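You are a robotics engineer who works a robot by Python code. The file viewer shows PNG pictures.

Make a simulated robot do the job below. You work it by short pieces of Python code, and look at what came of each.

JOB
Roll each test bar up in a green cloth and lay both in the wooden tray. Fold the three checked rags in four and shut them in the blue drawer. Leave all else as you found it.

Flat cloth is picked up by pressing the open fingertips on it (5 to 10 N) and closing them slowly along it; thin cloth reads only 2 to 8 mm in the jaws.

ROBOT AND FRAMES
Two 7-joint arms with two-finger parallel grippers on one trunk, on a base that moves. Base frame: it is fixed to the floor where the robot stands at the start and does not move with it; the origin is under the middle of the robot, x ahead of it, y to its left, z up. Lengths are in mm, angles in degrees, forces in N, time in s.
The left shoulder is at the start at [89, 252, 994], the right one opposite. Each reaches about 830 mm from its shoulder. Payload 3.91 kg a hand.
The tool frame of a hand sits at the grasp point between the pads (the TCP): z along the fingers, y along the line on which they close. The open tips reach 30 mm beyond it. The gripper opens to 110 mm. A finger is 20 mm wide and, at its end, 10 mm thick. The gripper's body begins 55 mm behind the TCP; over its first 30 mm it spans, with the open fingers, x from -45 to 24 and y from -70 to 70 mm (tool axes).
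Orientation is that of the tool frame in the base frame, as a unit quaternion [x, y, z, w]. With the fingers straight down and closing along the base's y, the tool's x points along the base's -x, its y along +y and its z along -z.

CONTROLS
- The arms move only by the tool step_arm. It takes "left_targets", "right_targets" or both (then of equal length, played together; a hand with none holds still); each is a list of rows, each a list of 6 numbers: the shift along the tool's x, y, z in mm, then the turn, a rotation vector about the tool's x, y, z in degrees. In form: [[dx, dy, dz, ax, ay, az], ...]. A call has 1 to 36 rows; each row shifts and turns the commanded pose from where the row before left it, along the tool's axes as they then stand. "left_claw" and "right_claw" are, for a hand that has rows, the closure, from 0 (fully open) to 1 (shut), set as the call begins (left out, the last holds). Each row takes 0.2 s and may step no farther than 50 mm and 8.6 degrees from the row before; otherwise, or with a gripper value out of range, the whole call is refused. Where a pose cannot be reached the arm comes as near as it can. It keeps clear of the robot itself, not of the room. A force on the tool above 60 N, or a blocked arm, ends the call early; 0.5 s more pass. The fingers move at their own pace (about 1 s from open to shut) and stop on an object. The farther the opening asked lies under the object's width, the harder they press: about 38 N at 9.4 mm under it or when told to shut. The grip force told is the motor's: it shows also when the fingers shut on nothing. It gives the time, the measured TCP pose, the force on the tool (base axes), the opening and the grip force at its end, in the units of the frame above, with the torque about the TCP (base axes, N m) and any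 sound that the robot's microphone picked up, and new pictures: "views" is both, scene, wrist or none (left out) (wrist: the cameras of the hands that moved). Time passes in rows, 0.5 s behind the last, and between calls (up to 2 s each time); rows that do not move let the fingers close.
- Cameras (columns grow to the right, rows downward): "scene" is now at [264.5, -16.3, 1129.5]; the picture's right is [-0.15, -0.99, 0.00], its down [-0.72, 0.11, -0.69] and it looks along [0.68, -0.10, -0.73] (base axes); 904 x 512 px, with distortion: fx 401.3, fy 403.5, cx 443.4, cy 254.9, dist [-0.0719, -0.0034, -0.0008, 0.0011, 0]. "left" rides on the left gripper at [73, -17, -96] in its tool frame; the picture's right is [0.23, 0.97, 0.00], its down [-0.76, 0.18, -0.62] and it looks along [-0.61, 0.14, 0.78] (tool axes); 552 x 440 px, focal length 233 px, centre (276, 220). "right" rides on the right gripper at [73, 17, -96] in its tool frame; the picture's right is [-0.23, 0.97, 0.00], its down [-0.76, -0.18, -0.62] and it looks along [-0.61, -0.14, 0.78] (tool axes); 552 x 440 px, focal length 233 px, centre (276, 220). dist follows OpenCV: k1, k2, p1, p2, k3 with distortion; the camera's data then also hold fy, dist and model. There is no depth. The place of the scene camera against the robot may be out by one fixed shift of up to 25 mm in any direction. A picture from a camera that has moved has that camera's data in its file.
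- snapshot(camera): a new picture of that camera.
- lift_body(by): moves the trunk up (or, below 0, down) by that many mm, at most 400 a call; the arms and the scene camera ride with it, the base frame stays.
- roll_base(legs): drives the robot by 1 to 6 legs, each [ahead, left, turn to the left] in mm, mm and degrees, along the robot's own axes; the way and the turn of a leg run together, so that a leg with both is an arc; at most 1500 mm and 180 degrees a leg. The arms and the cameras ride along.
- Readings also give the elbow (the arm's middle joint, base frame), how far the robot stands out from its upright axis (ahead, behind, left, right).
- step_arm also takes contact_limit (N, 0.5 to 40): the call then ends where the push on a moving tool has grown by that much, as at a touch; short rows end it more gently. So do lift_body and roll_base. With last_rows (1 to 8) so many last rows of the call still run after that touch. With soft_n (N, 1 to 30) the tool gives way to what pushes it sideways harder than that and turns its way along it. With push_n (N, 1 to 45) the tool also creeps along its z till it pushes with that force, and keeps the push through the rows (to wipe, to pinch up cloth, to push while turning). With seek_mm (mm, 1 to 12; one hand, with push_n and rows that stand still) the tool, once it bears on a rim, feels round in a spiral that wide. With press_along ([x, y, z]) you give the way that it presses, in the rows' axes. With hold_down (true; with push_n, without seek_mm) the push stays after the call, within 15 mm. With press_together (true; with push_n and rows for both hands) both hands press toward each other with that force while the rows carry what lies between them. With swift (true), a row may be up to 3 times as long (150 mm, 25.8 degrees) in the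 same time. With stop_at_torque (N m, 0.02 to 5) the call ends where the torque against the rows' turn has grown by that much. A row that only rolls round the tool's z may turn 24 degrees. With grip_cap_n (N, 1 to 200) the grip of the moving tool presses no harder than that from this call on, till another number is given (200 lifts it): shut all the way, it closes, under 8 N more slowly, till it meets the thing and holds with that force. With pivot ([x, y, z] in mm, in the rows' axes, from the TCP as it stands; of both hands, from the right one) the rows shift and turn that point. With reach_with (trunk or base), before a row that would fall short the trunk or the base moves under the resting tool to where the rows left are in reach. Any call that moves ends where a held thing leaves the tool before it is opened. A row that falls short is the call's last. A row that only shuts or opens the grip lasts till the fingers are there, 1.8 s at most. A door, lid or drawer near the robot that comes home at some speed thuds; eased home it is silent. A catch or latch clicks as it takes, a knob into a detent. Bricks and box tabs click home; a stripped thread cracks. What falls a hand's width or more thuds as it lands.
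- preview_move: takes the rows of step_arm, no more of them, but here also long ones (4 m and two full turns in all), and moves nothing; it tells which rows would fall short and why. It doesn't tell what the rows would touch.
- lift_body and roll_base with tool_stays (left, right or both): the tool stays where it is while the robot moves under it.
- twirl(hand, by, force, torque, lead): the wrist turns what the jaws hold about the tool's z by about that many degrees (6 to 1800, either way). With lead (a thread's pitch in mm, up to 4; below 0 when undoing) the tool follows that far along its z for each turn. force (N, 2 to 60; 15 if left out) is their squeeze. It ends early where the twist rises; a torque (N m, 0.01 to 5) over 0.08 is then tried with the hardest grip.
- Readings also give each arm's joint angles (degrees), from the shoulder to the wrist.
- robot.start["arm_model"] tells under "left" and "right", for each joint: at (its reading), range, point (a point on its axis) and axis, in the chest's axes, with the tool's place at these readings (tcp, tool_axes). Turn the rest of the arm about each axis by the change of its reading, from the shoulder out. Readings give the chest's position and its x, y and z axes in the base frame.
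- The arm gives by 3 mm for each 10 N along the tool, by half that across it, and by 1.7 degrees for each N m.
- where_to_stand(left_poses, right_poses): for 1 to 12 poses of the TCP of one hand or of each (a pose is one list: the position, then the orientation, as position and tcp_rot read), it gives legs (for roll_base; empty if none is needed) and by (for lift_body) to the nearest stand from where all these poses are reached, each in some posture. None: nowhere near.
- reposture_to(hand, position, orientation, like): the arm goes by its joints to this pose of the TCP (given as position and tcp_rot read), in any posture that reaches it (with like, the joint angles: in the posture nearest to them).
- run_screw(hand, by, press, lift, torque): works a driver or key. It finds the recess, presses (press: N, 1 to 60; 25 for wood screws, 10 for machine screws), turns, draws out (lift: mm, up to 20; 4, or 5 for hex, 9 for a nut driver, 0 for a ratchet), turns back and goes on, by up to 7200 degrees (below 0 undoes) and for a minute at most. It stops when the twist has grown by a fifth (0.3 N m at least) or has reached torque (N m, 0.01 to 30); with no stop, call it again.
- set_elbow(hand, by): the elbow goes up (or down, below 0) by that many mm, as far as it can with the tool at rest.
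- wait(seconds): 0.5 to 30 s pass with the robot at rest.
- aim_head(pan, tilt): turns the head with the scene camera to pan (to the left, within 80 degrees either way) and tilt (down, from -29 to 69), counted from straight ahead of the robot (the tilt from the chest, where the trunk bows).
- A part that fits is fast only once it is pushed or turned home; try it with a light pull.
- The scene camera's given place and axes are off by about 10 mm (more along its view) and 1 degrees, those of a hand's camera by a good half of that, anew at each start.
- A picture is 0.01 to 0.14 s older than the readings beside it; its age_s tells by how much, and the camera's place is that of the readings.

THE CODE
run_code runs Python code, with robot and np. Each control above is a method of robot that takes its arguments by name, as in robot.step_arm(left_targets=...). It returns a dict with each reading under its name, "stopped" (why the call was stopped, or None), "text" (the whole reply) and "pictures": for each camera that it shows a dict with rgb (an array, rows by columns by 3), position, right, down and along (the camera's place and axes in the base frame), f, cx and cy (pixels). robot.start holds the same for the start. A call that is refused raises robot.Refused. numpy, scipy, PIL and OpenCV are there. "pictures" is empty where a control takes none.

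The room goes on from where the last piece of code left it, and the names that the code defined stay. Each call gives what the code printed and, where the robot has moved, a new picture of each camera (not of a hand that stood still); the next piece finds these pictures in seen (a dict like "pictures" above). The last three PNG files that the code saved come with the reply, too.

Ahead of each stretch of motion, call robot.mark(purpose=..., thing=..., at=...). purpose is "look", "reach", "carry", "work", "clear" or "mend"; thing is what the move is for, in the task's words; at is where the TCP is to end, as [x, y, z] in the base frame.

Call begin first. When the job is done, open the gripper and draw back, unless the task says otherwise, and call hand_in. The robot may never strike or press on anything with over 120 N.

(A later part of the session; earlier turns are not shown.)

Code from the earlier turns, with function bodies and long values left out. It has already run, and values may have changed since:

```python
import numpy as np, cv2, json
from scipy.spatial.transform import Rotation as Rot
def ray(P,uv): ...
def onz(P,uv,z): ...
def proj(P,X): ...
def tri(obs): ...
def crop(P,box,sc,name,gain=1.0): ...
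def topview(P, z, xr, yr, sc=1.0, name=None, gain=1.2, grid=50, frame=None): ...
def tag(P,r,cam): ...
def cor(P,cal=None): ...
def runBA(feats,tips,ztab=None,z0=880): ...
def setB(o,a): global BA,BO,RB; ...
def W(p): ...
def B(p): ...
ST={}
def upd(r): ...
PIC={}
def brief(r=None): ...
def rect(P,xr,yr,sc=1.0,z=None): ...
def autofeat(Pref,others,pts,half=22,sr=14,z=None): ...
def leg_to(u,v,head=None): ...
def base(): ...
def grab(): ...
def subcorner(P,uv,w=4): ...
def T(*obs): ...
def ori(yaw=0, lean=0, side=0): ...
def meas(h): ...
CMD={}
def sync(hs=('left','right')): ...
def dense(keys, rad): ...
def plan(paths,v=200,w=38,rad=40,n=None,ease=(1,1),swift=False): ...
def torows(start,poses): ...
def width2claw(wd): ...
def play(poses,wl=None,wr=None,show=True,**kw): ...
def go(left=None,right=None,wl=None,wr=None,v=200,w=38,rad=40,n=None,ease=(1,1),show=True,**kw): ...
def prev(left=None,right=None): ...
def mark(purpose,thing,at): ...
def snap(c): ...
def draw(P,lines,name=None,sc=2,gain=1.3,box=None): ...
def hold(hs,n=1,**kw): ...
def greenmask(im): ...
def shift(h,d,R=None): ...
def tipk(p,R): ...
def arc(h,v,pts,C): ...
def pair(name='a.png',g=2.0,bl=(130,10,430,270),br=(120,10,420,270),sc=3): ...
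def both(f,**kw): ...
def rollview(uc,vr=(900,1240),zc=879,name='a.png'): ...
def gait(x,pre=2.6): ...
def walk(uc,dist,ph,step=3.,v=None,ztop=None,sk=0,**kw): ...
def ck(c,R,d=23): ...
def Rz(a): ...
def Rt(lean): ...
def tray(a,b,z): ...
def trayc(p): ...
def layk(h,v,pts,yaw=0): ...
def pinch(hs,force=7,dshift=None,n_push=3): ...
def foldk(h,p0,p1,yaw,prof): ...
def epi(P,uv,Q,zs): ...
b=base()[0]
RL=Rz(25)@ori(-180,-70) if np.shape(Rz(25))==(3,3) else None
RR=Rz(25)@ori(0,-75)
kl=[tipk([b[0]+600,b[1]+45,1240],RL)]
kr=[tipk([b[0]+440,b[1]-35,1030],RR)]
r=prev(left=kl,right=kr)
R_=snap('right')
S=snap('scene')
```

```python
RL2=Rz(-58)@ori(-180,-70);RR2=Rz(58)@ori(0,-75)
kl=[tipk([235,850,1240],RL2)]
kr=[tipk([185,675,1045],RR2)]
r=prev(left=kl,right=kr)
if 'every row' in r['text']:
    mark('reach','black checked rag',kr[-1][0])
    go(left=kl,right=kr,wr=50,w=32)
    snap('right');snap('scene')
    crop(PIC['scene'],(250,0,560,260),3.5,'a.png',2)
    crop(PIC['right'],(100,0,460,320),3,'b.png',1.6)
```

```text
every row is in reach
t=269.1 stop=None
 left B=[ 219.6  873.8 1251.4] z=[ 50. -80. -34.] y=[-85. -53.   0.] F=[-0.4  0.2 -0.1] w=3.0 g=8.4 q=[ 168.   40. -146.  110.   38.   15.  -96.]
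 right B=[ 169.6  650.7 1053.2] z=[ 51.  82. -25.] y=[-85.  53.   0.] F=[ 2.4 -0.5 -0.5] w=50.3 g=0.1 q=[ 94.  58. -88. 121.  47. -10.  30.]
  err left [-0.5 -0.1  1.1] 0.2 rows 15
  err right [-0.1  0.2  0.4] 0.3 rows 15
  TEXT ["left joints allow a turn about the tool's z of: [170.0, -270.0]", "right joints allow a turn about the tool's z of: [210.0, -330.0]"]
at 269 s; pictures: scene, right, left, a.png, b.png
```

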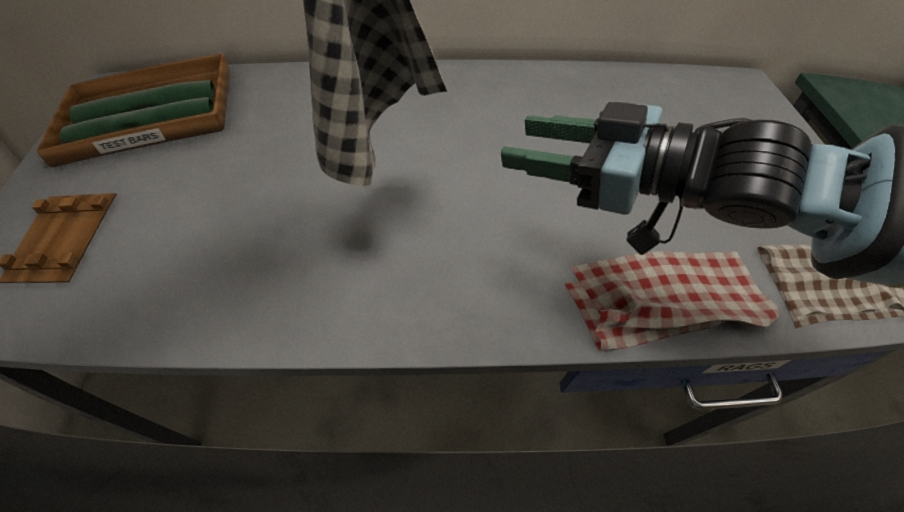

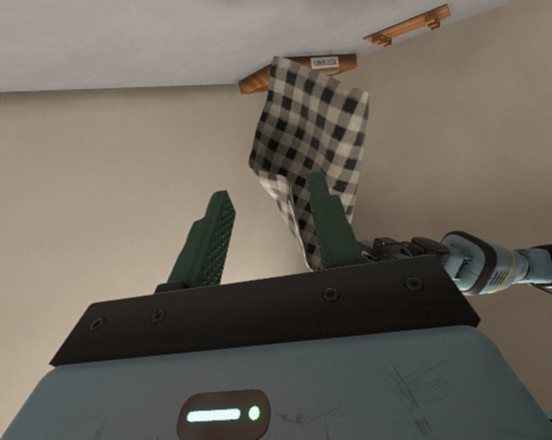

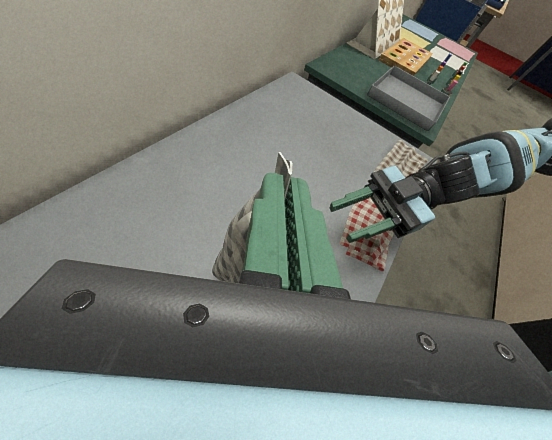

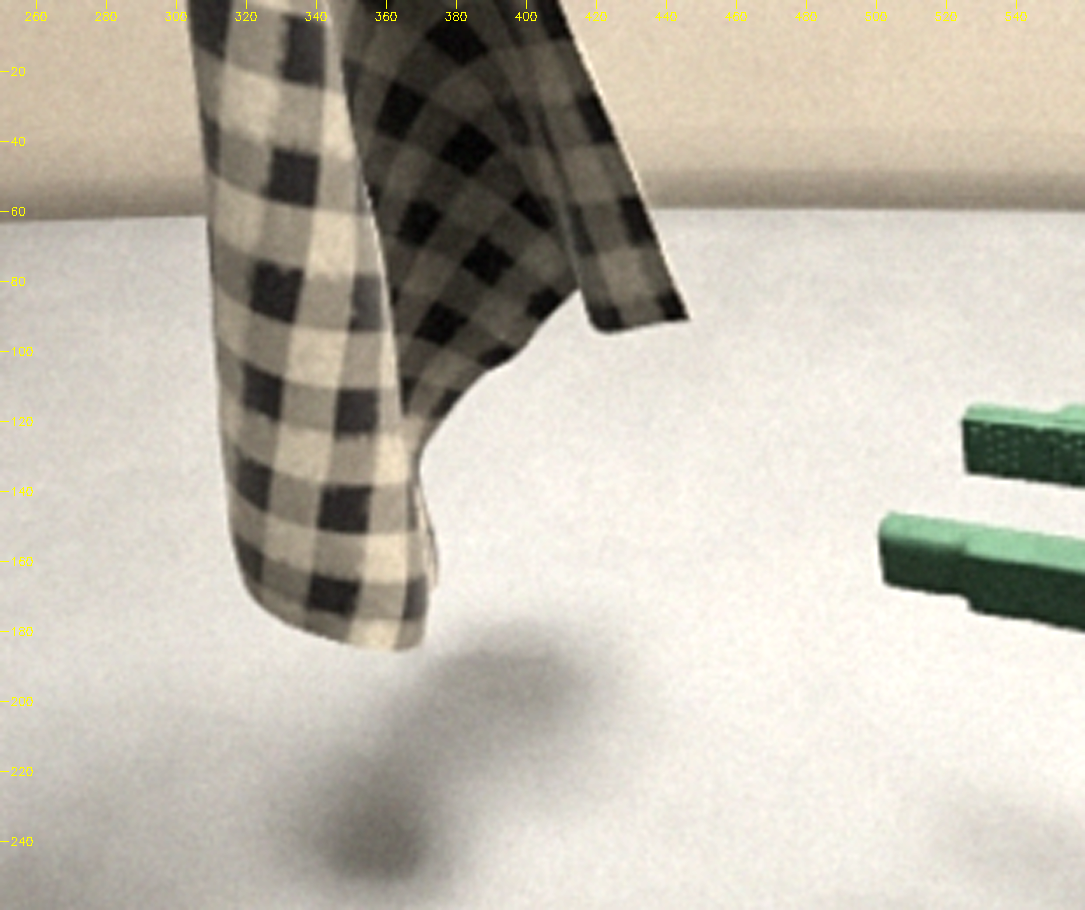

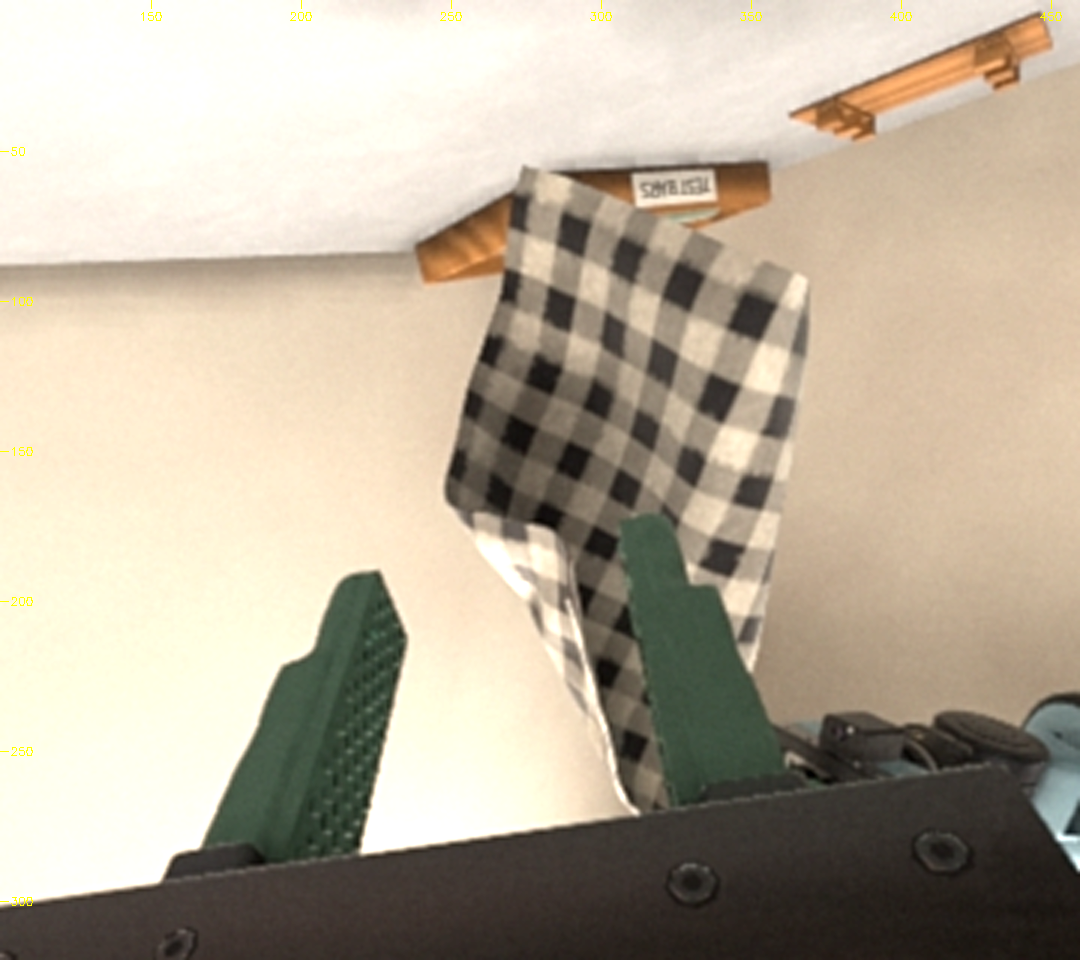

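```python
R_=snap('right');S=snap('scene')
crop(S,(370,0,480,120),8,'a.png',2.6)
crop(R_,(235,145,335,280),7,'b.png',1.5)
print('D',T((R_,(286,175)),(S,(446,91))))
```

```text
D (array([ 235.3,  757.2, 1062.6]), [array([-3.9,  6.8]), array([-3.9,  6.7])])
at 270 s; pictures: a.png, b.png
```

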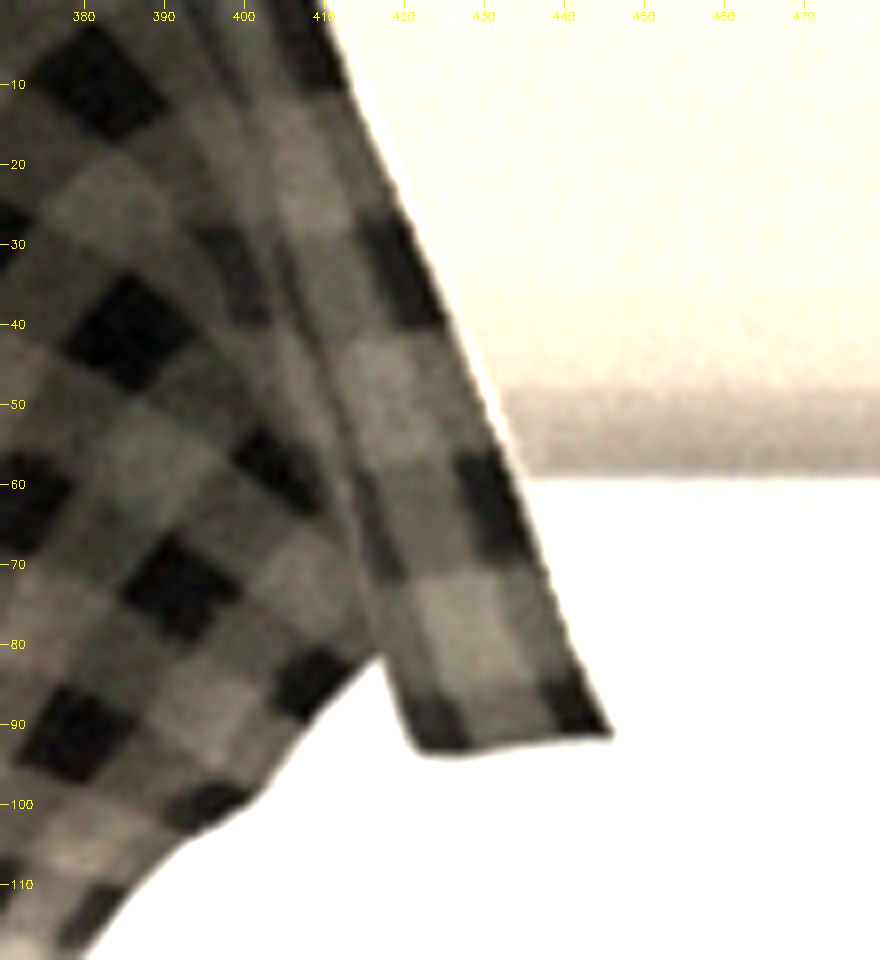

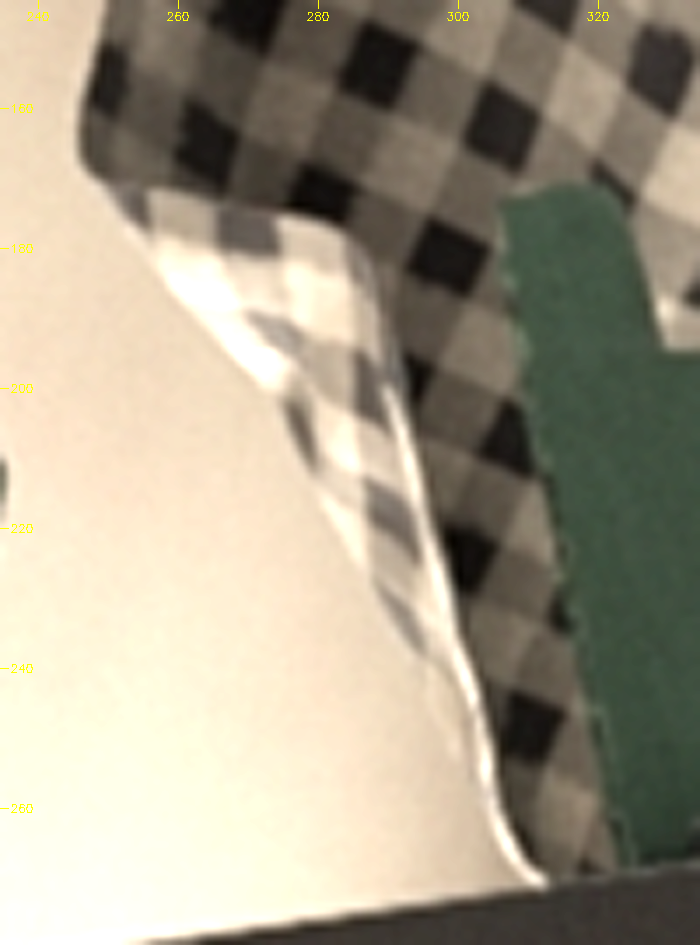

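```python
D_,e_=T((R_,(290,197)),(S,(446,91)));print('D',D_,e_)
F_,e_=T((R_,(284,177)),(S,(422,93)));print('F',F_,e_)
for uvS in[(431,52),(412,5)]:
    best=min(((np.linalg.norm(np.concatenate(T((R_,uv),(S,uvS))[1])),uv) for uv in [(290+(y-197)*(14/62),y) for y in range(197,262,2)]))
    print(uvS,best,T((R_,best[1]),(S,uvS))[0])
print(meas('left')[0]+30*meas('left')[1][:,2])
```

```text
D [ 225.8  753.2 1077.3] [array([ 0.3, -0.4]), array([ 0.3, -0.4])]
F [ 246.5  778.7 1062.6] [array([ 0.6, -1. ]), array([ 0.6, -1.1])]
(431, 52) (np.float64(0.2645751311064591), (295.4193548387097, 221)) [ 236.6  768.8 1113.8]
(412, 5) (np.float64(0.36055512754639896), (299.93548387096774, 241)) [ 249.1  786.6 1153.3]
[ 234.5  849.8 1241.2]
at 270 s; pictures: none, as the robot has not moved
```

```python
up=np.array([.27,.385,.885]);up/=np.linalg.norm(up)
zz=np.array([.575,.71,-.41]);zz-=zz@up*up;zz/=np.linalg.norm(zz)
RD=np.stack([-up,np.cross(zz,-up),zz],1);print(np.round(RD,2),np.linalg.det(RD))
tip=D_+15*up+24*zz
kr=[tipk(tip-55*zz,RD),tipk(tip,RD)]
r=prev(right=kr)
if 'every row' in r['text']:
    mark('reach','black checked rag',kr[-1][0])
    go(right=kr,wr=42,v=130,rad=20)
    snap('right');snap('scene')
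    crop(PIC['scene'],(350,0,520,150),6,'a.png',2.2)
    crop(PIC['right'],(160,60,420,320),4,'b.png',1.5)
```

```text
[[-0.3 -0.8  0.6]
 [-0.4  0.6  0.7]
 [-0.9 -0.  -0.5]] 1.0000000000000002
every row is in reach
t=272.0 stop=None
 left B=[ 219.8  873.9 1251.2] z=[ 50. -80. -34.] y=[-85. -53.  -0.] F=[-0.6  0.2 -0.3] w=3.0 g=8.9 q=[ 168.   40. -146.  110.   38.   15.  -96.]
 right B=[ 225.8  755.8 1094. ] z=[ 55.  69. -46.] y=[-79.  61.  -3.] F=[ 2.  -0.3 -0.6] w=42.2 g=0.1 q=[105.  34. -86. 109.  52. -37.  38.]
  err right [-0.7  1.   0.6] 0.4 rows 8
  TEXT ["right joints allow a turn about the tool's z of: [190.0, -340.0]"]
at 272 s; pictures: scene, right, a.png, b.png
```

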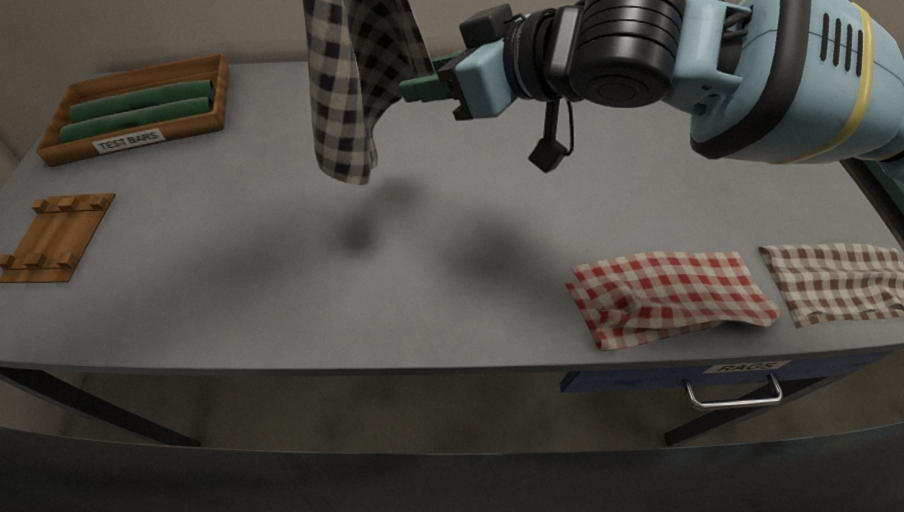

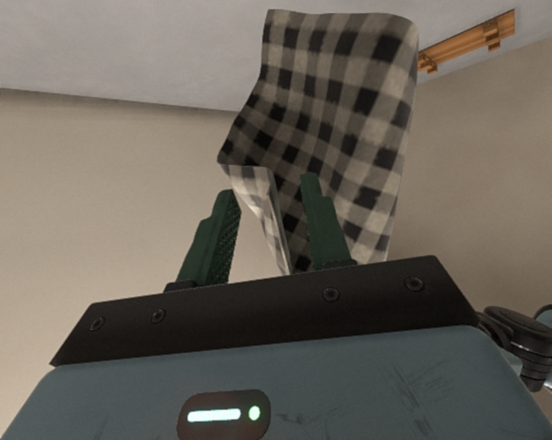

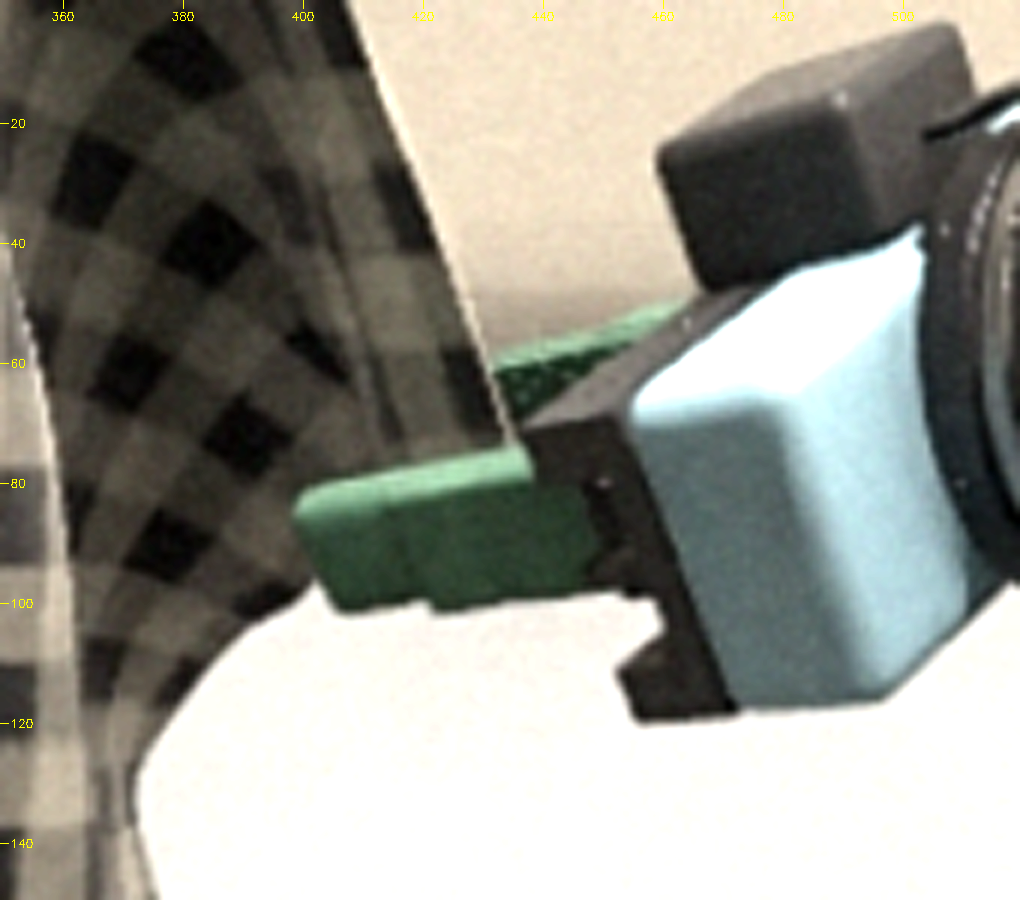

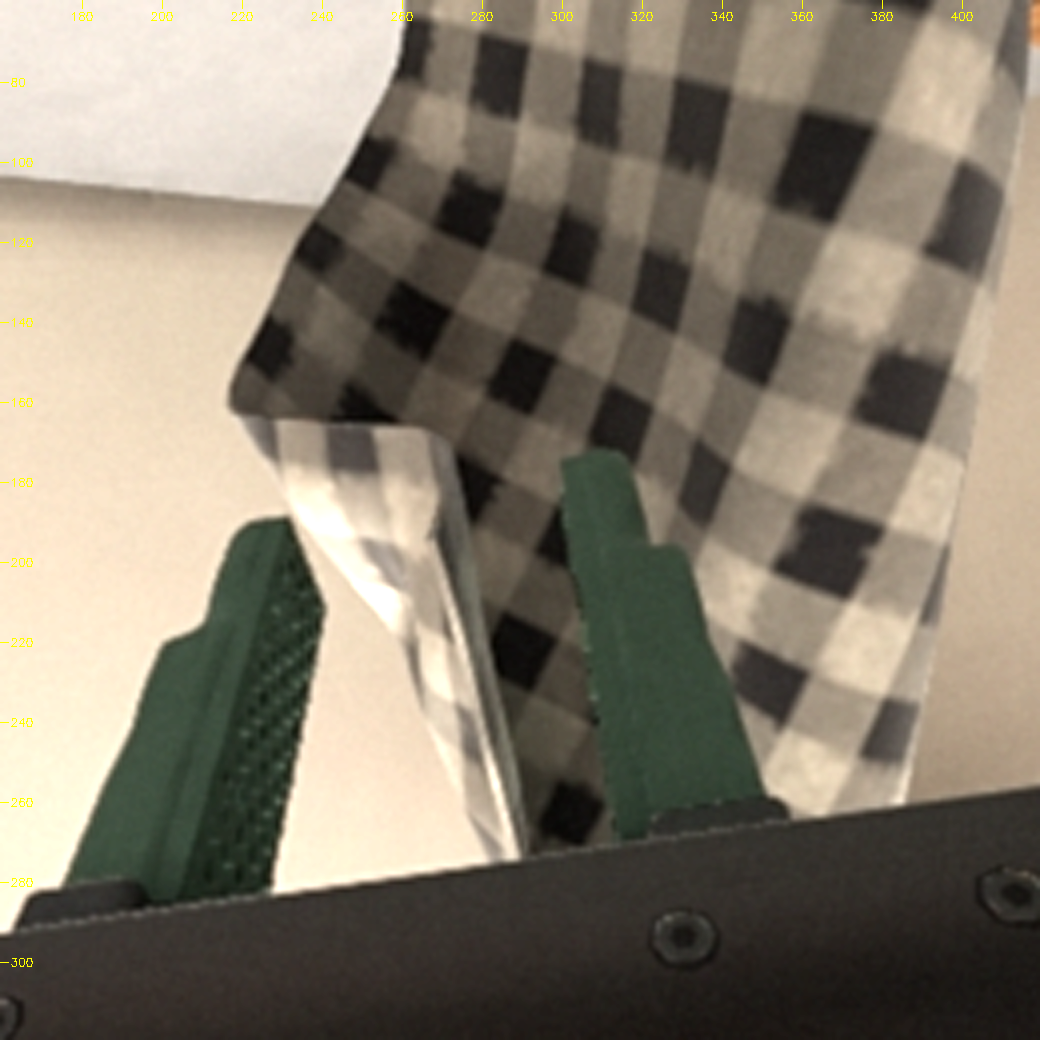

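```python
mark('work','black checked rag',CMD['right'][0])
hold(['right'],1,wr=0)
kl=[tipk([195,840,1150],ori(-180,-65))]
kr=[tipk([215,690,1100],Rot.from_rotvec(Rot.from_matrix(ori(90,-10)@RD.T).as_rotvec()*.5).as_matrix()@RD),tipk([195,646,1146],ori(90,-10))]
r=prev(left=kl,right=kr[1:])
if 'every row' in r['text'] and ST['right_gripper_width']>0.3:
    mark('work','black checked rag',kr[-1][0])
    go(left=kl,right=kr,w=34)
    snap('right');snap('scene');snap('left')
    crop(PIC['scene'],(250,0,650,300),3,'a.png',1.8)
```

```text
t=272.7 stop=None
 left B=[ 219.8  873.9 1251. ] z=[ 50. -80. -34.] y=[-85. -53.   0.] F=[-0.3  0.1 -0.2] w=3.0 g=8.5 q=[ 168.   40. -146.  110.   38.   15.  -96.]
 right B=[ 225.7  755.7 1094.3] z=[ 56.  69. -47.] y=[-79.  62.  -3.] F=[ 2.1 -0.4 -0.5] w=1.9 g=38.1 q=[105.  34. -86. 109.  52. -38.  38.]
  err right [-0.7  0.8  0.9] 0.0 rows 1
  TEXT ["right joints allow a turn about the tool's z of: [190.0, -340.0]"]
every row is in reach
t=276.2 stop=None
 left B=[ 168.4  840.3 1163.1] z=[ 91.  -1. -42.] y=[  -1. -100.    0.] F=[-0.8 -1.7 -0.4] w=3.0 g=7.7 q=[ 146.   26. -116.  131.   45.  -82.  -65.]
 right B=[ 188.5  647.1 1176.2] z=[ 18.   0. -98.] y=[-98.  -0. -18.] F=[0.6 1.8 0. ] w=1.9 g=37.8 q=[135.  26. -95.  92. 103. -90. -26.]
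  err left [0.6 0.3 0.4] 0.5 rows 12
  err right [-1.3  1.1  0.7] 0.4 rows 12
  TEXT ["left joints allow a turn about the tool's z of: [130.0, -340.0]", "right joints allow a turn about the tool's z of: [220.0, -140.0]"]
at 276 s; pictures: scene, right, left, a.png
```

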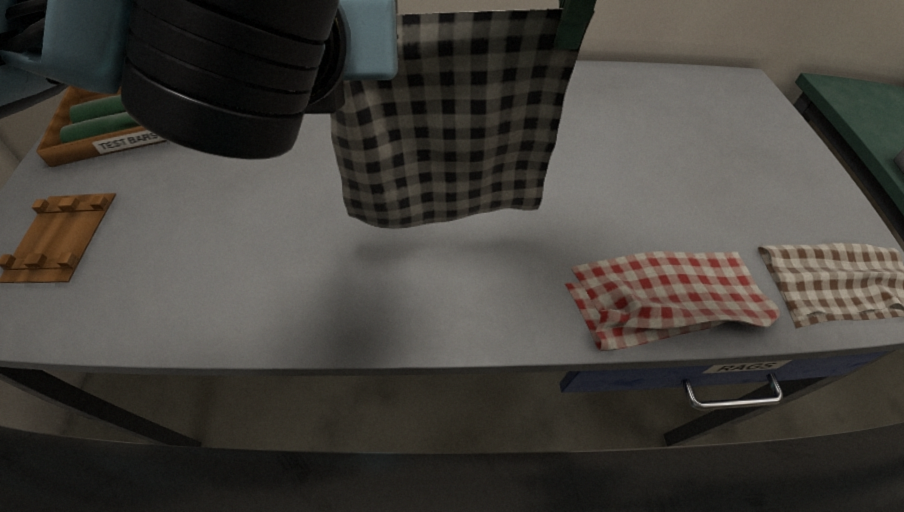

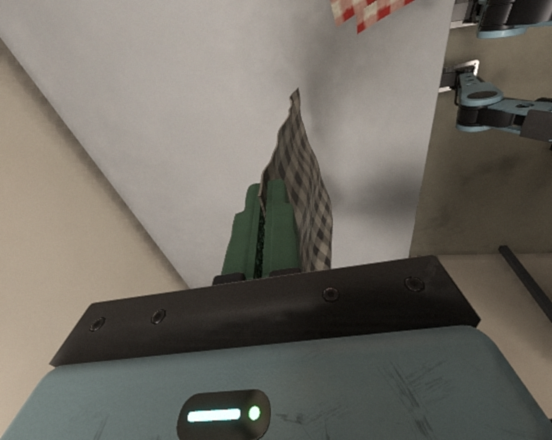

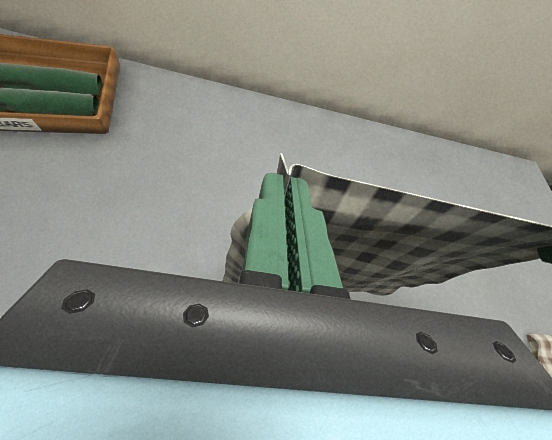

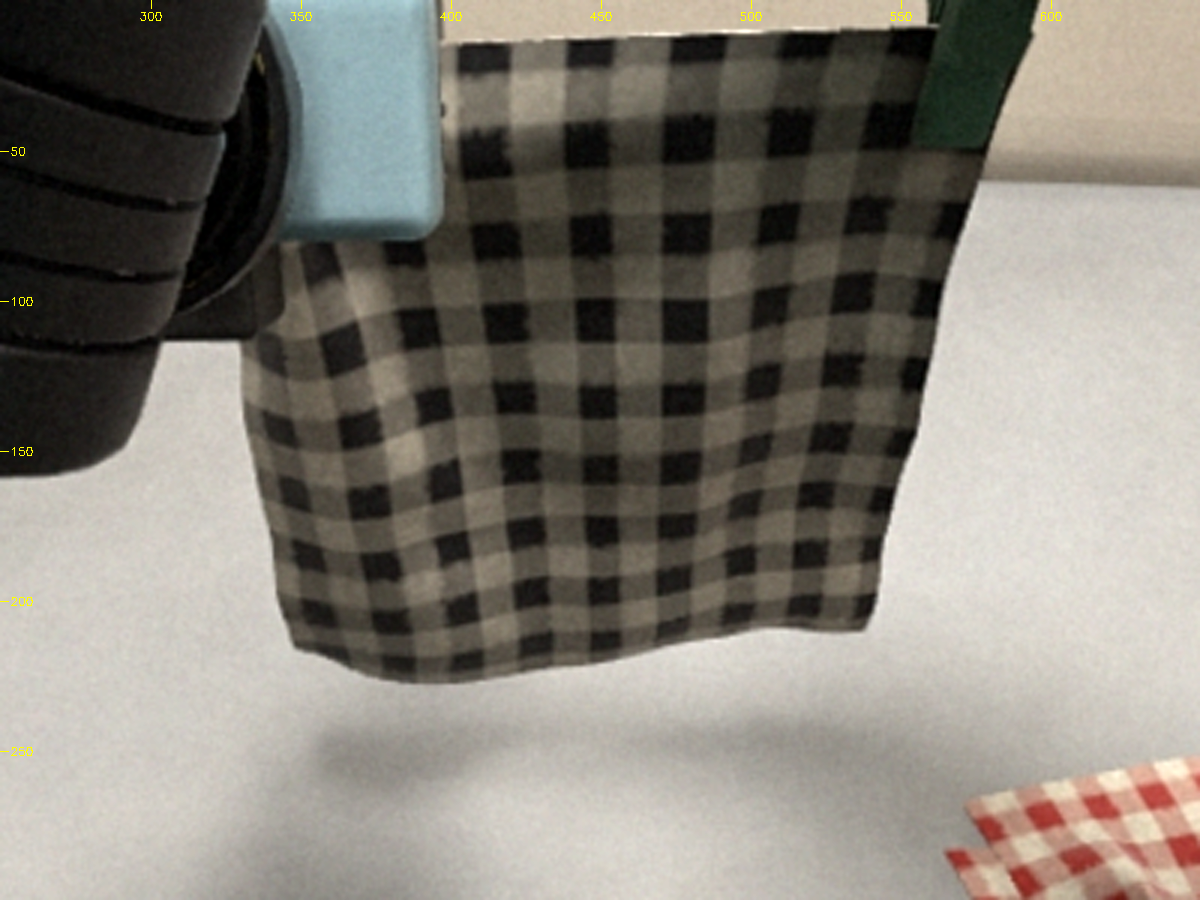

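```python
pts=[(232,248,-65,-10),(205,215,-62,-12),(135,168,-54,-15),(58,112,-45,-12)]
kl=[tipk([u,840,863+h+9],ori(-180,ll)) for u,h,ll,lr in pts]
kr=[tipk([u,647,863+h],ori(90,lr)) for u,h,ll,lr in pts]
r=prev(left=kl,right=kr)
if 'every row' in r['text']:
    mark('work','black checked rag',kr[-1][0])
    go(left=kl,right=kr,v=130,rad=30)
    snap('right');snap('scene');snap('left')
    crop(PIC['scene'],(250,100,650,400),3,'a.png',1.8)
```

```text
left hand would fall short: row 4 (row 4: joint 4 at its end (1 is at the shoulder); short by 18.0 mm and 2.0 degrees; the last pose is in reach with the trunk moved by 50.0 mm; with reach_with the robot looks for a place from which the rows are in reach)
at 277 s; pictures: scene
```

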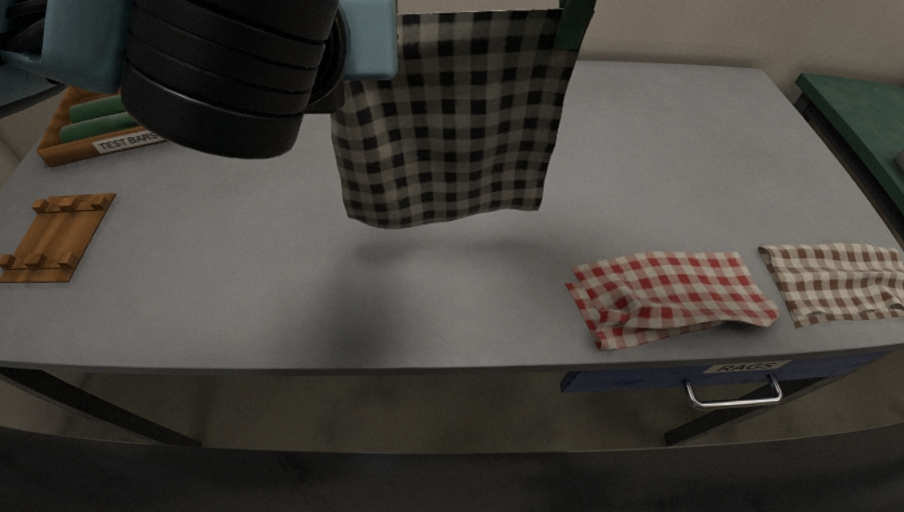

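```python
pts=[(235,248,-62,-10),(208,215,-57,-12),(138,168,-46,-15),(62,112,-34,-12)]
kl=[tipk([u,840,863+h+9],ori(-180,ll)) for u,h,ll,lr in pts]
kr=[tipk([u,647,863+h],ori(90,lr)) for u,h,ll,lr in pts]
r=prev(left=kl,right=kr)
if 'every row' in r['text']:
    mark('work','black checked rag',kr[-1][0])
    go(left=kl,right=kr,v=130,rad=30)
    snap('right');snap('scene');snap('left')
    crop(PIC['scene'],(250,100,650,400),3,'a.png',1.8)
```

```text
every row is in reach
t=279.7 stop=None
 left B=[  44.6  840.1 1008.7] z=[ 56.  -0. -83.] y=[  -0. -100.    0.] F=[-1.  -2.1  0. ] w=3.0 g=8.3 q=[ 133.   22. -117.  141.   59.  -80.  -55.]
 right B=[  55.7  647.1 1004.3] z=[ 21.   1. -98.] y=[-98.  -0. -21.] F=[0.7 2.1 0. ] w=1.9 g=37.8 q=[ 126.   32. -107.  129.   82.  -76.    6.]
  err left [-0.7  0.1 -0.2] 0.3 rows 12
  err right [-0.   0.1 -0. ] 0.4 rows 12
  TEXT ["left joints allow a turn about the tool's z of: [140.0, -250.0]", "right joints allow a turn about the tool's z of: [170.0, -180.0]"]
at 280 s; pictures: scene, right, left, a.png
```

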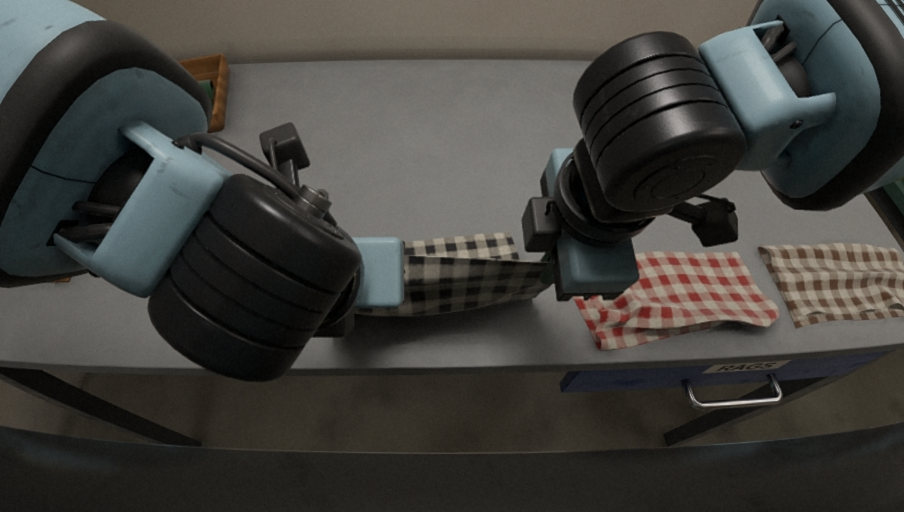

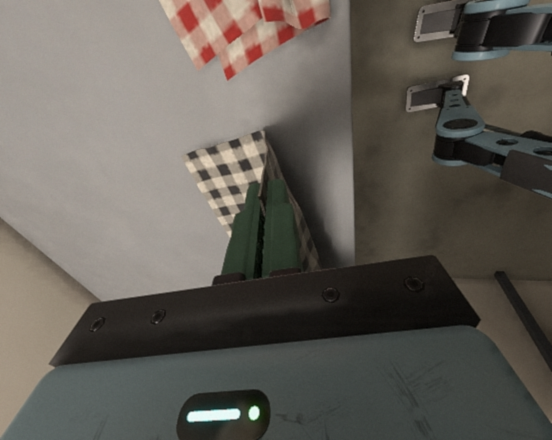

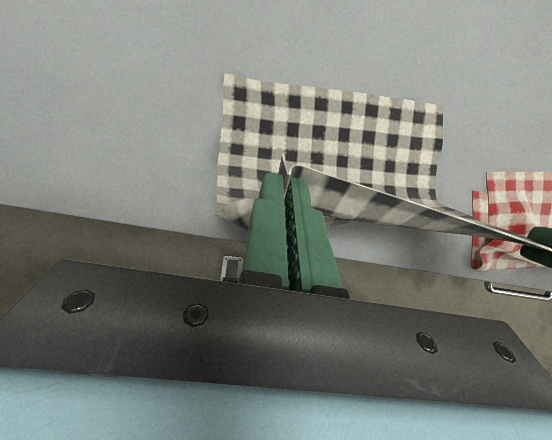

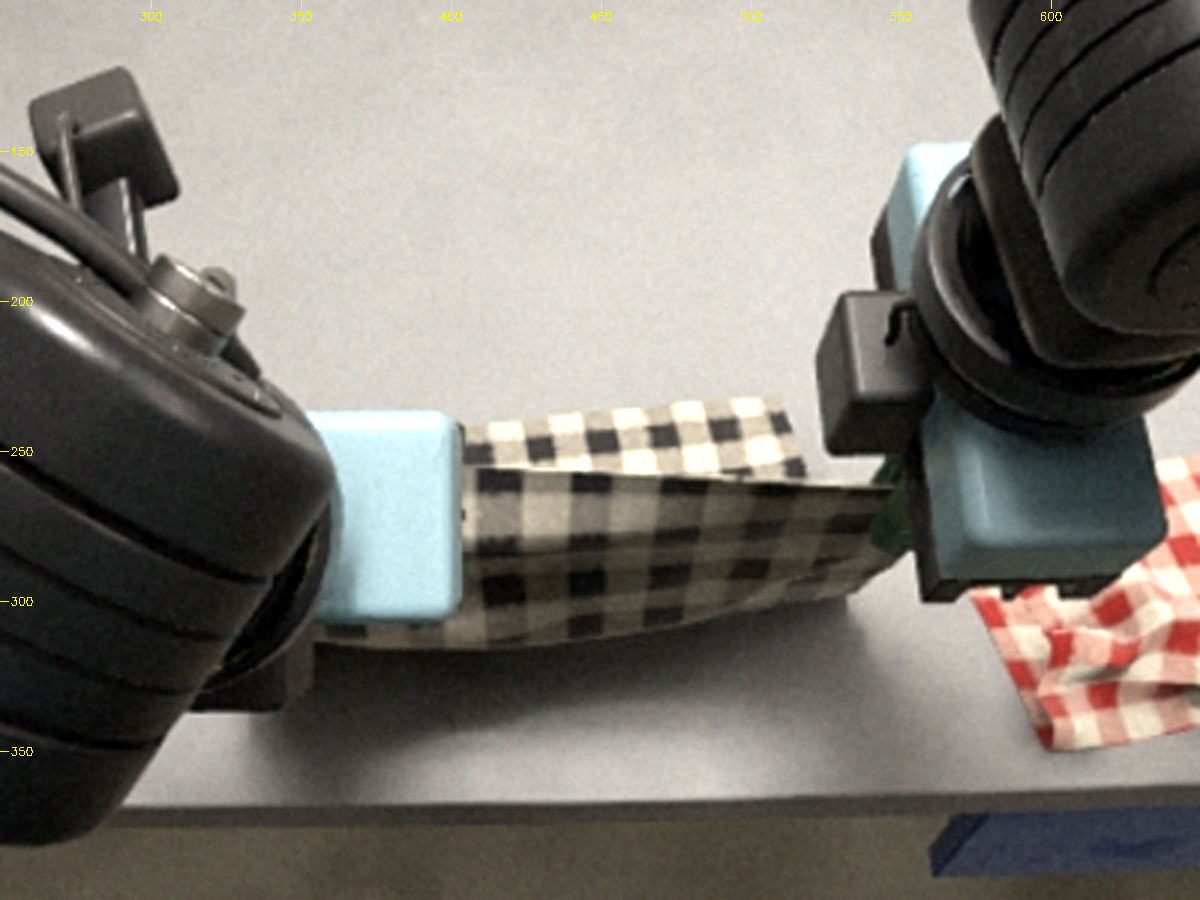

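```python
print('B',B(onz(cor(PIC['left']),(224,73),864)),'C',B(onz(cor(PIC['left']),(443,104),864)),'C right',B(onz(cor(PIC['right']),(185,153),864)),'C scene',B(onz(cor(PIC['scene']),(509,232),864)))
_=topview(cor(PIC['left']),864,(0,240),(600,920),3,'t.png',grid=20,frame=W,gain=1.4)
```

```text
B [173.9 902.9 864. ] C [204.  652.3 864. ] C right [196.2 654.2 864. ] C scene [204.9 658.7 864. ]
at 280 s; pictures: t.png
```

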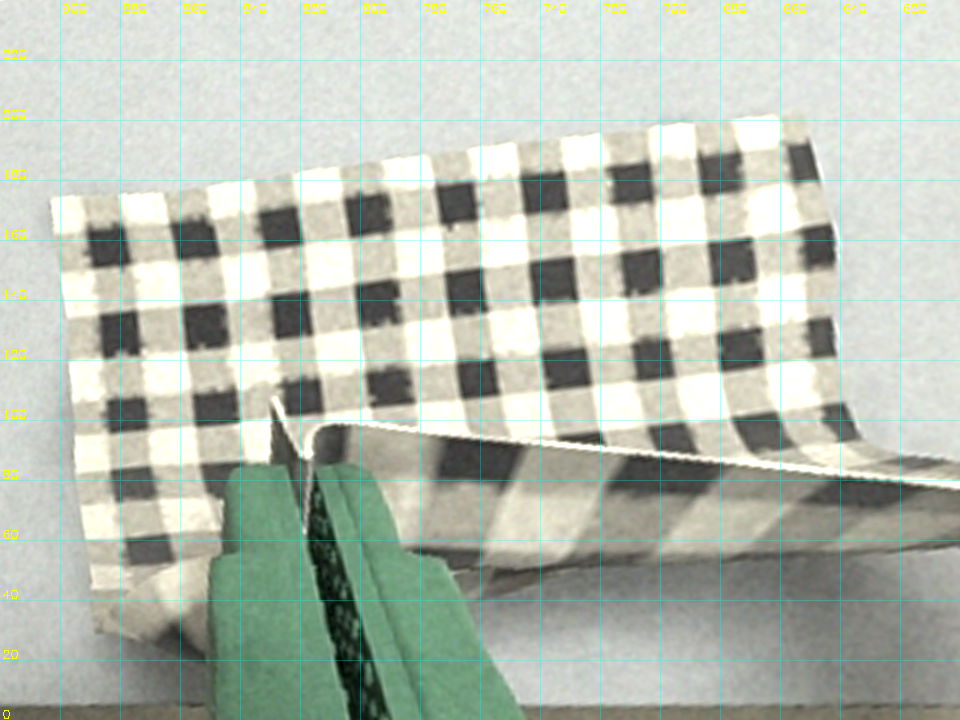

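```python
PL=[(95,844,108,-35,-178),(128,849,84,-30,-176),(152,853,50,-18,-174),(165,855,7,0,-174)]
PR=[(100,652,104,2,92),(135,657,82,16,94),(160,661,50,30,96),(174,663,17,38,96)]
def oriy(yaw,base_yaw,lean): return Rz(yaw-base_yaw)@ori(base_yaw,lean)
kl=[tipk([u,v,864+h],oriy(y,-180,l)) for u,v,h,l,y in PL]
kr=[tipk([u,v,863+h],oriy(y,90,l)) for u,v,h,l,y in PR]
r=prev(left=kl,right=kr)
if 'every row' in r['text']:
    mark('work','black checked rag',kr[-1][0])
    go(left=kl,right=kr,v=120,rad=30)
    snap('right');snap('scene');snap('left')
    crop(PIC['scene'],(280,150,600,400),3.5,'a.png',1.8)
    crop(PIC['left'],(100,20,552,320),2.5,'b.png',1.5)
```

```text
every row is in reach
t=282.4 stop=None
 left B=[164.3 854.7 901.1] z=[   0.   -1. -100.] y=[ 10. -99.   1.] F=[-0.4 -0.9  0.4] w=3.0 g=8.1 q=[ 117.   23. -117.   95.   95.  -64. -104.]
 right B=[192.1 666.  904. ] z=[-61.  -7. -79.] y=[-78.  -9.  61.] F=[-0.4  1.4  0.7] w=1.9 g=37.9 q=[ 102.   -2. -107.   32.  117. -108.  -63.]
  err left [-0.7 -0.3  0.1] 0.5 rows 10
  err right [-0.3  1.   0.4] 0.3 rows 10
  TEXT ["left joints allow a turn about the tool's z of: [60.0, -280.0]", "right joints allow a turn about the tool's z of: [240.0, -110.0]"]
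at 282 s; pictures: scene, right, left, a.png, b.png
```

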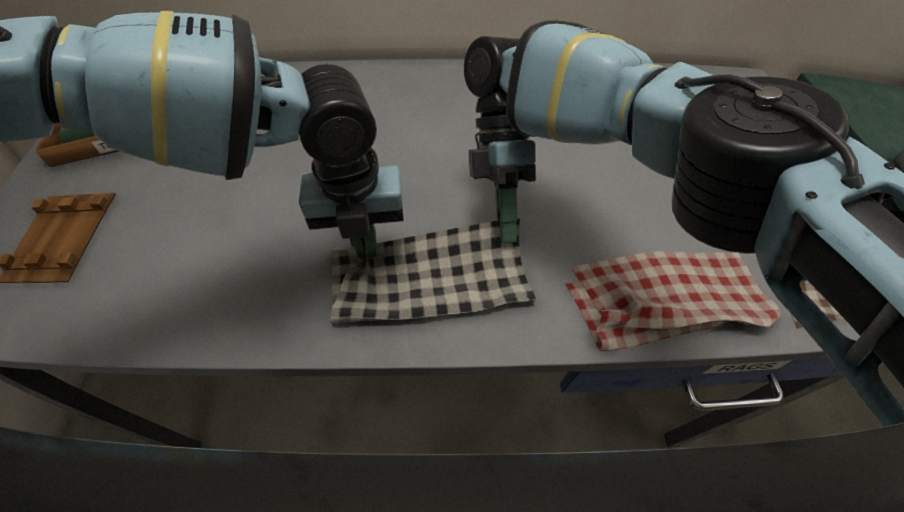

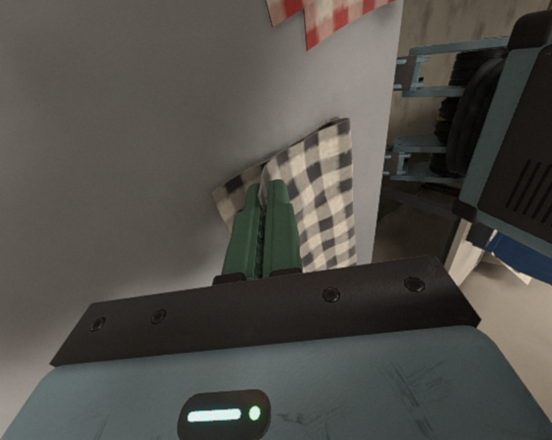

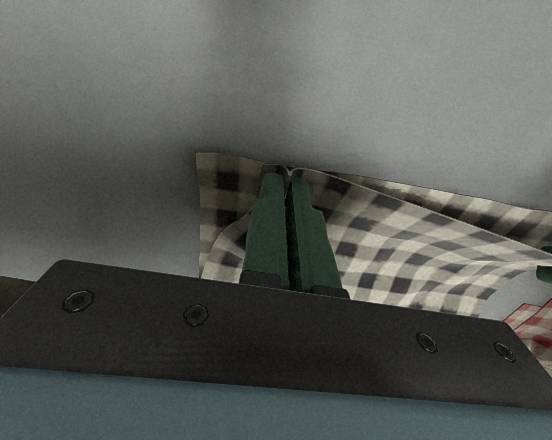

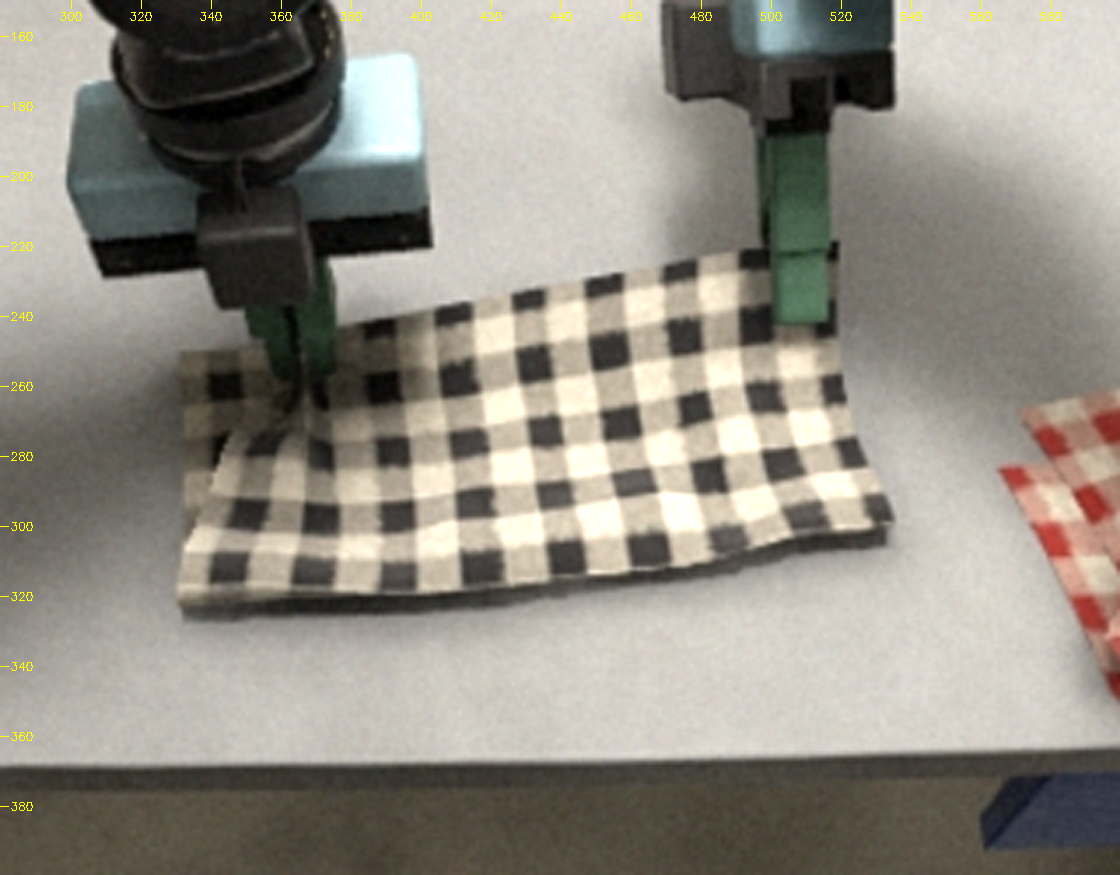

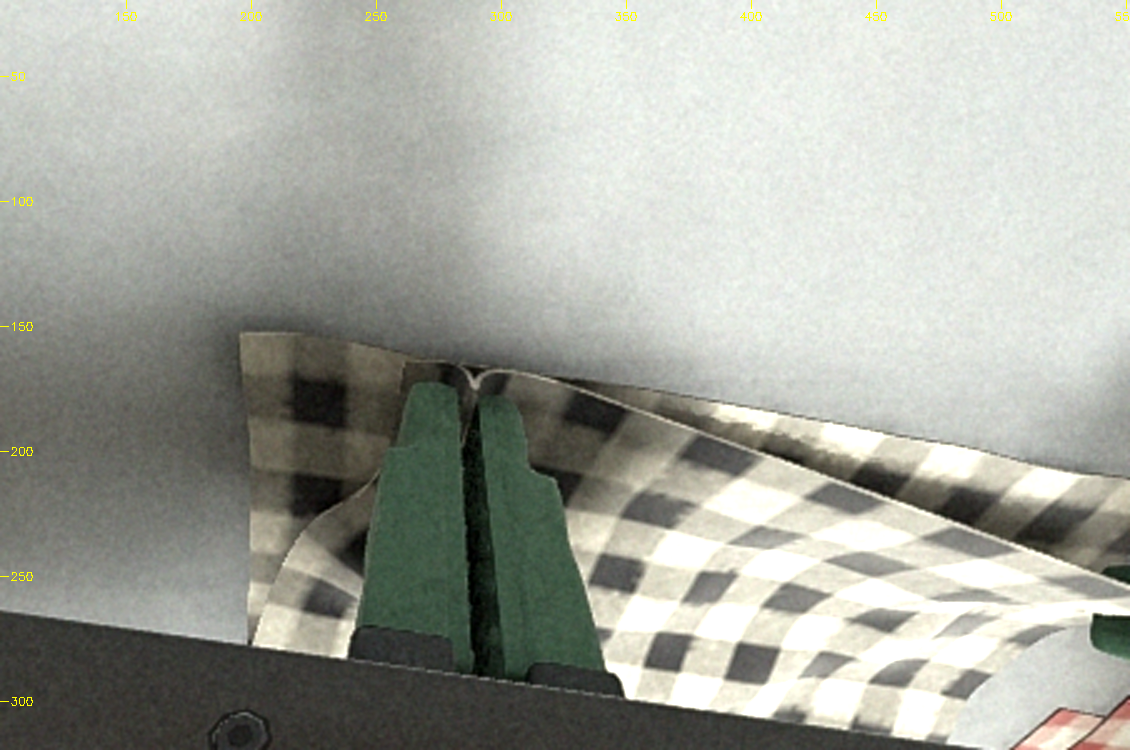

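```python
t_=np.array([-.107,.994,0])
mark('clear','black checked rag',[165,872,960])
go(left=[(np.array([165,855,895.]),CMD['left'][1])],n=1,ease=(0,0),show=False)
Rr=CMD['right'][1]
pl=[shift('left',t_*d) for d in(8,17,19)]
pr=[shift('right',-Rr[:,2]*d) for d in(0,4,12)]
play({'left':pl,'right':pr},wl=40,wr=14)
pl=[shift('left',[0,3,25]),shift('left',[-5,8,70])]
pr=[shift('right',[22,2,8]),(CMD['right'][0]+[20,-10,70],ori(90,10))]
go(left=pl,right=pr,v=150)
snap('scene');snap('left');snap('right')
_=topview(cor(PIC['scene']),866,(0,260),(300,940),1.9,'t.png',grid=20,frame=W,gain=1.6)
```

```text
TEXT ["left joints allow a turn about the tool's z of: [60.0, -280.0]"]
t=284.1 stop=None
 left B=[162.9 873.6 895.9] z=[   0.   -0. -100.] y=[ 10. -99.   0.] F=[-0.7 -0.4  3.4] w=39.6 g=0.0 q=[ 117.   26. -118.   97.   93.  -64. -104.]
 right B=[199.2 666.6 914.4] z=[-61.  -7. -79.] y=[-78.  -9.  61.] F=[-0.2 -0.1  1. ] w=14.1 g=0.1 q=[ 102.   -4. -107.   27.  116. -110.  -65.]
  err left [-0.1 -0.2  0.9] 0.4 rows 3
  err right [-0.5  0.9  1.3] 0.3 rows 3
  TEXT ["left joints allow a turn about the tool's z of: [60.0, -280.0]", "right joints allow a turn about the tool's z of: [240.0, -110.0]"]
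t=285.5 stop=None
 left B=[162.5 877.  923.5] z=[   0.    0. -100.] y=[ 10. -99.  -0.] F=[-0.3  0.7  0. ] w=40.0 g=0.0 q=[ 120.   27. -118.   99.   96.  -66. -105.]
 right B=[209.4 667.  923.6] z=[-60.  -6. -80.] y=[-79.  -9.  61.] F=[-0.4  0.2  1. ] w=14.1 g=0.1 q=[ 101.  -11. -110.   12.  117. -113.  -73.]
  err left [  4.6  -4.9 -41.5] 0.3 rows 7
  err right [-10.3  11.3 -59.5] 27.9 rows 7
  TEXT ['right hand out of reach, approached as far as the arm can: row 2 (row 2: joint 6 at its end (1 is at the shoulder); short by 8.0 mm and 0.0 degrees)', "left joints allow a turn about the tool's z of: [60.0, -280.0]", "right joints allow a turn about the tool's z of: [240.0, -100.0]"]
at 286 s; pictures: scene, right, left, t.png
```

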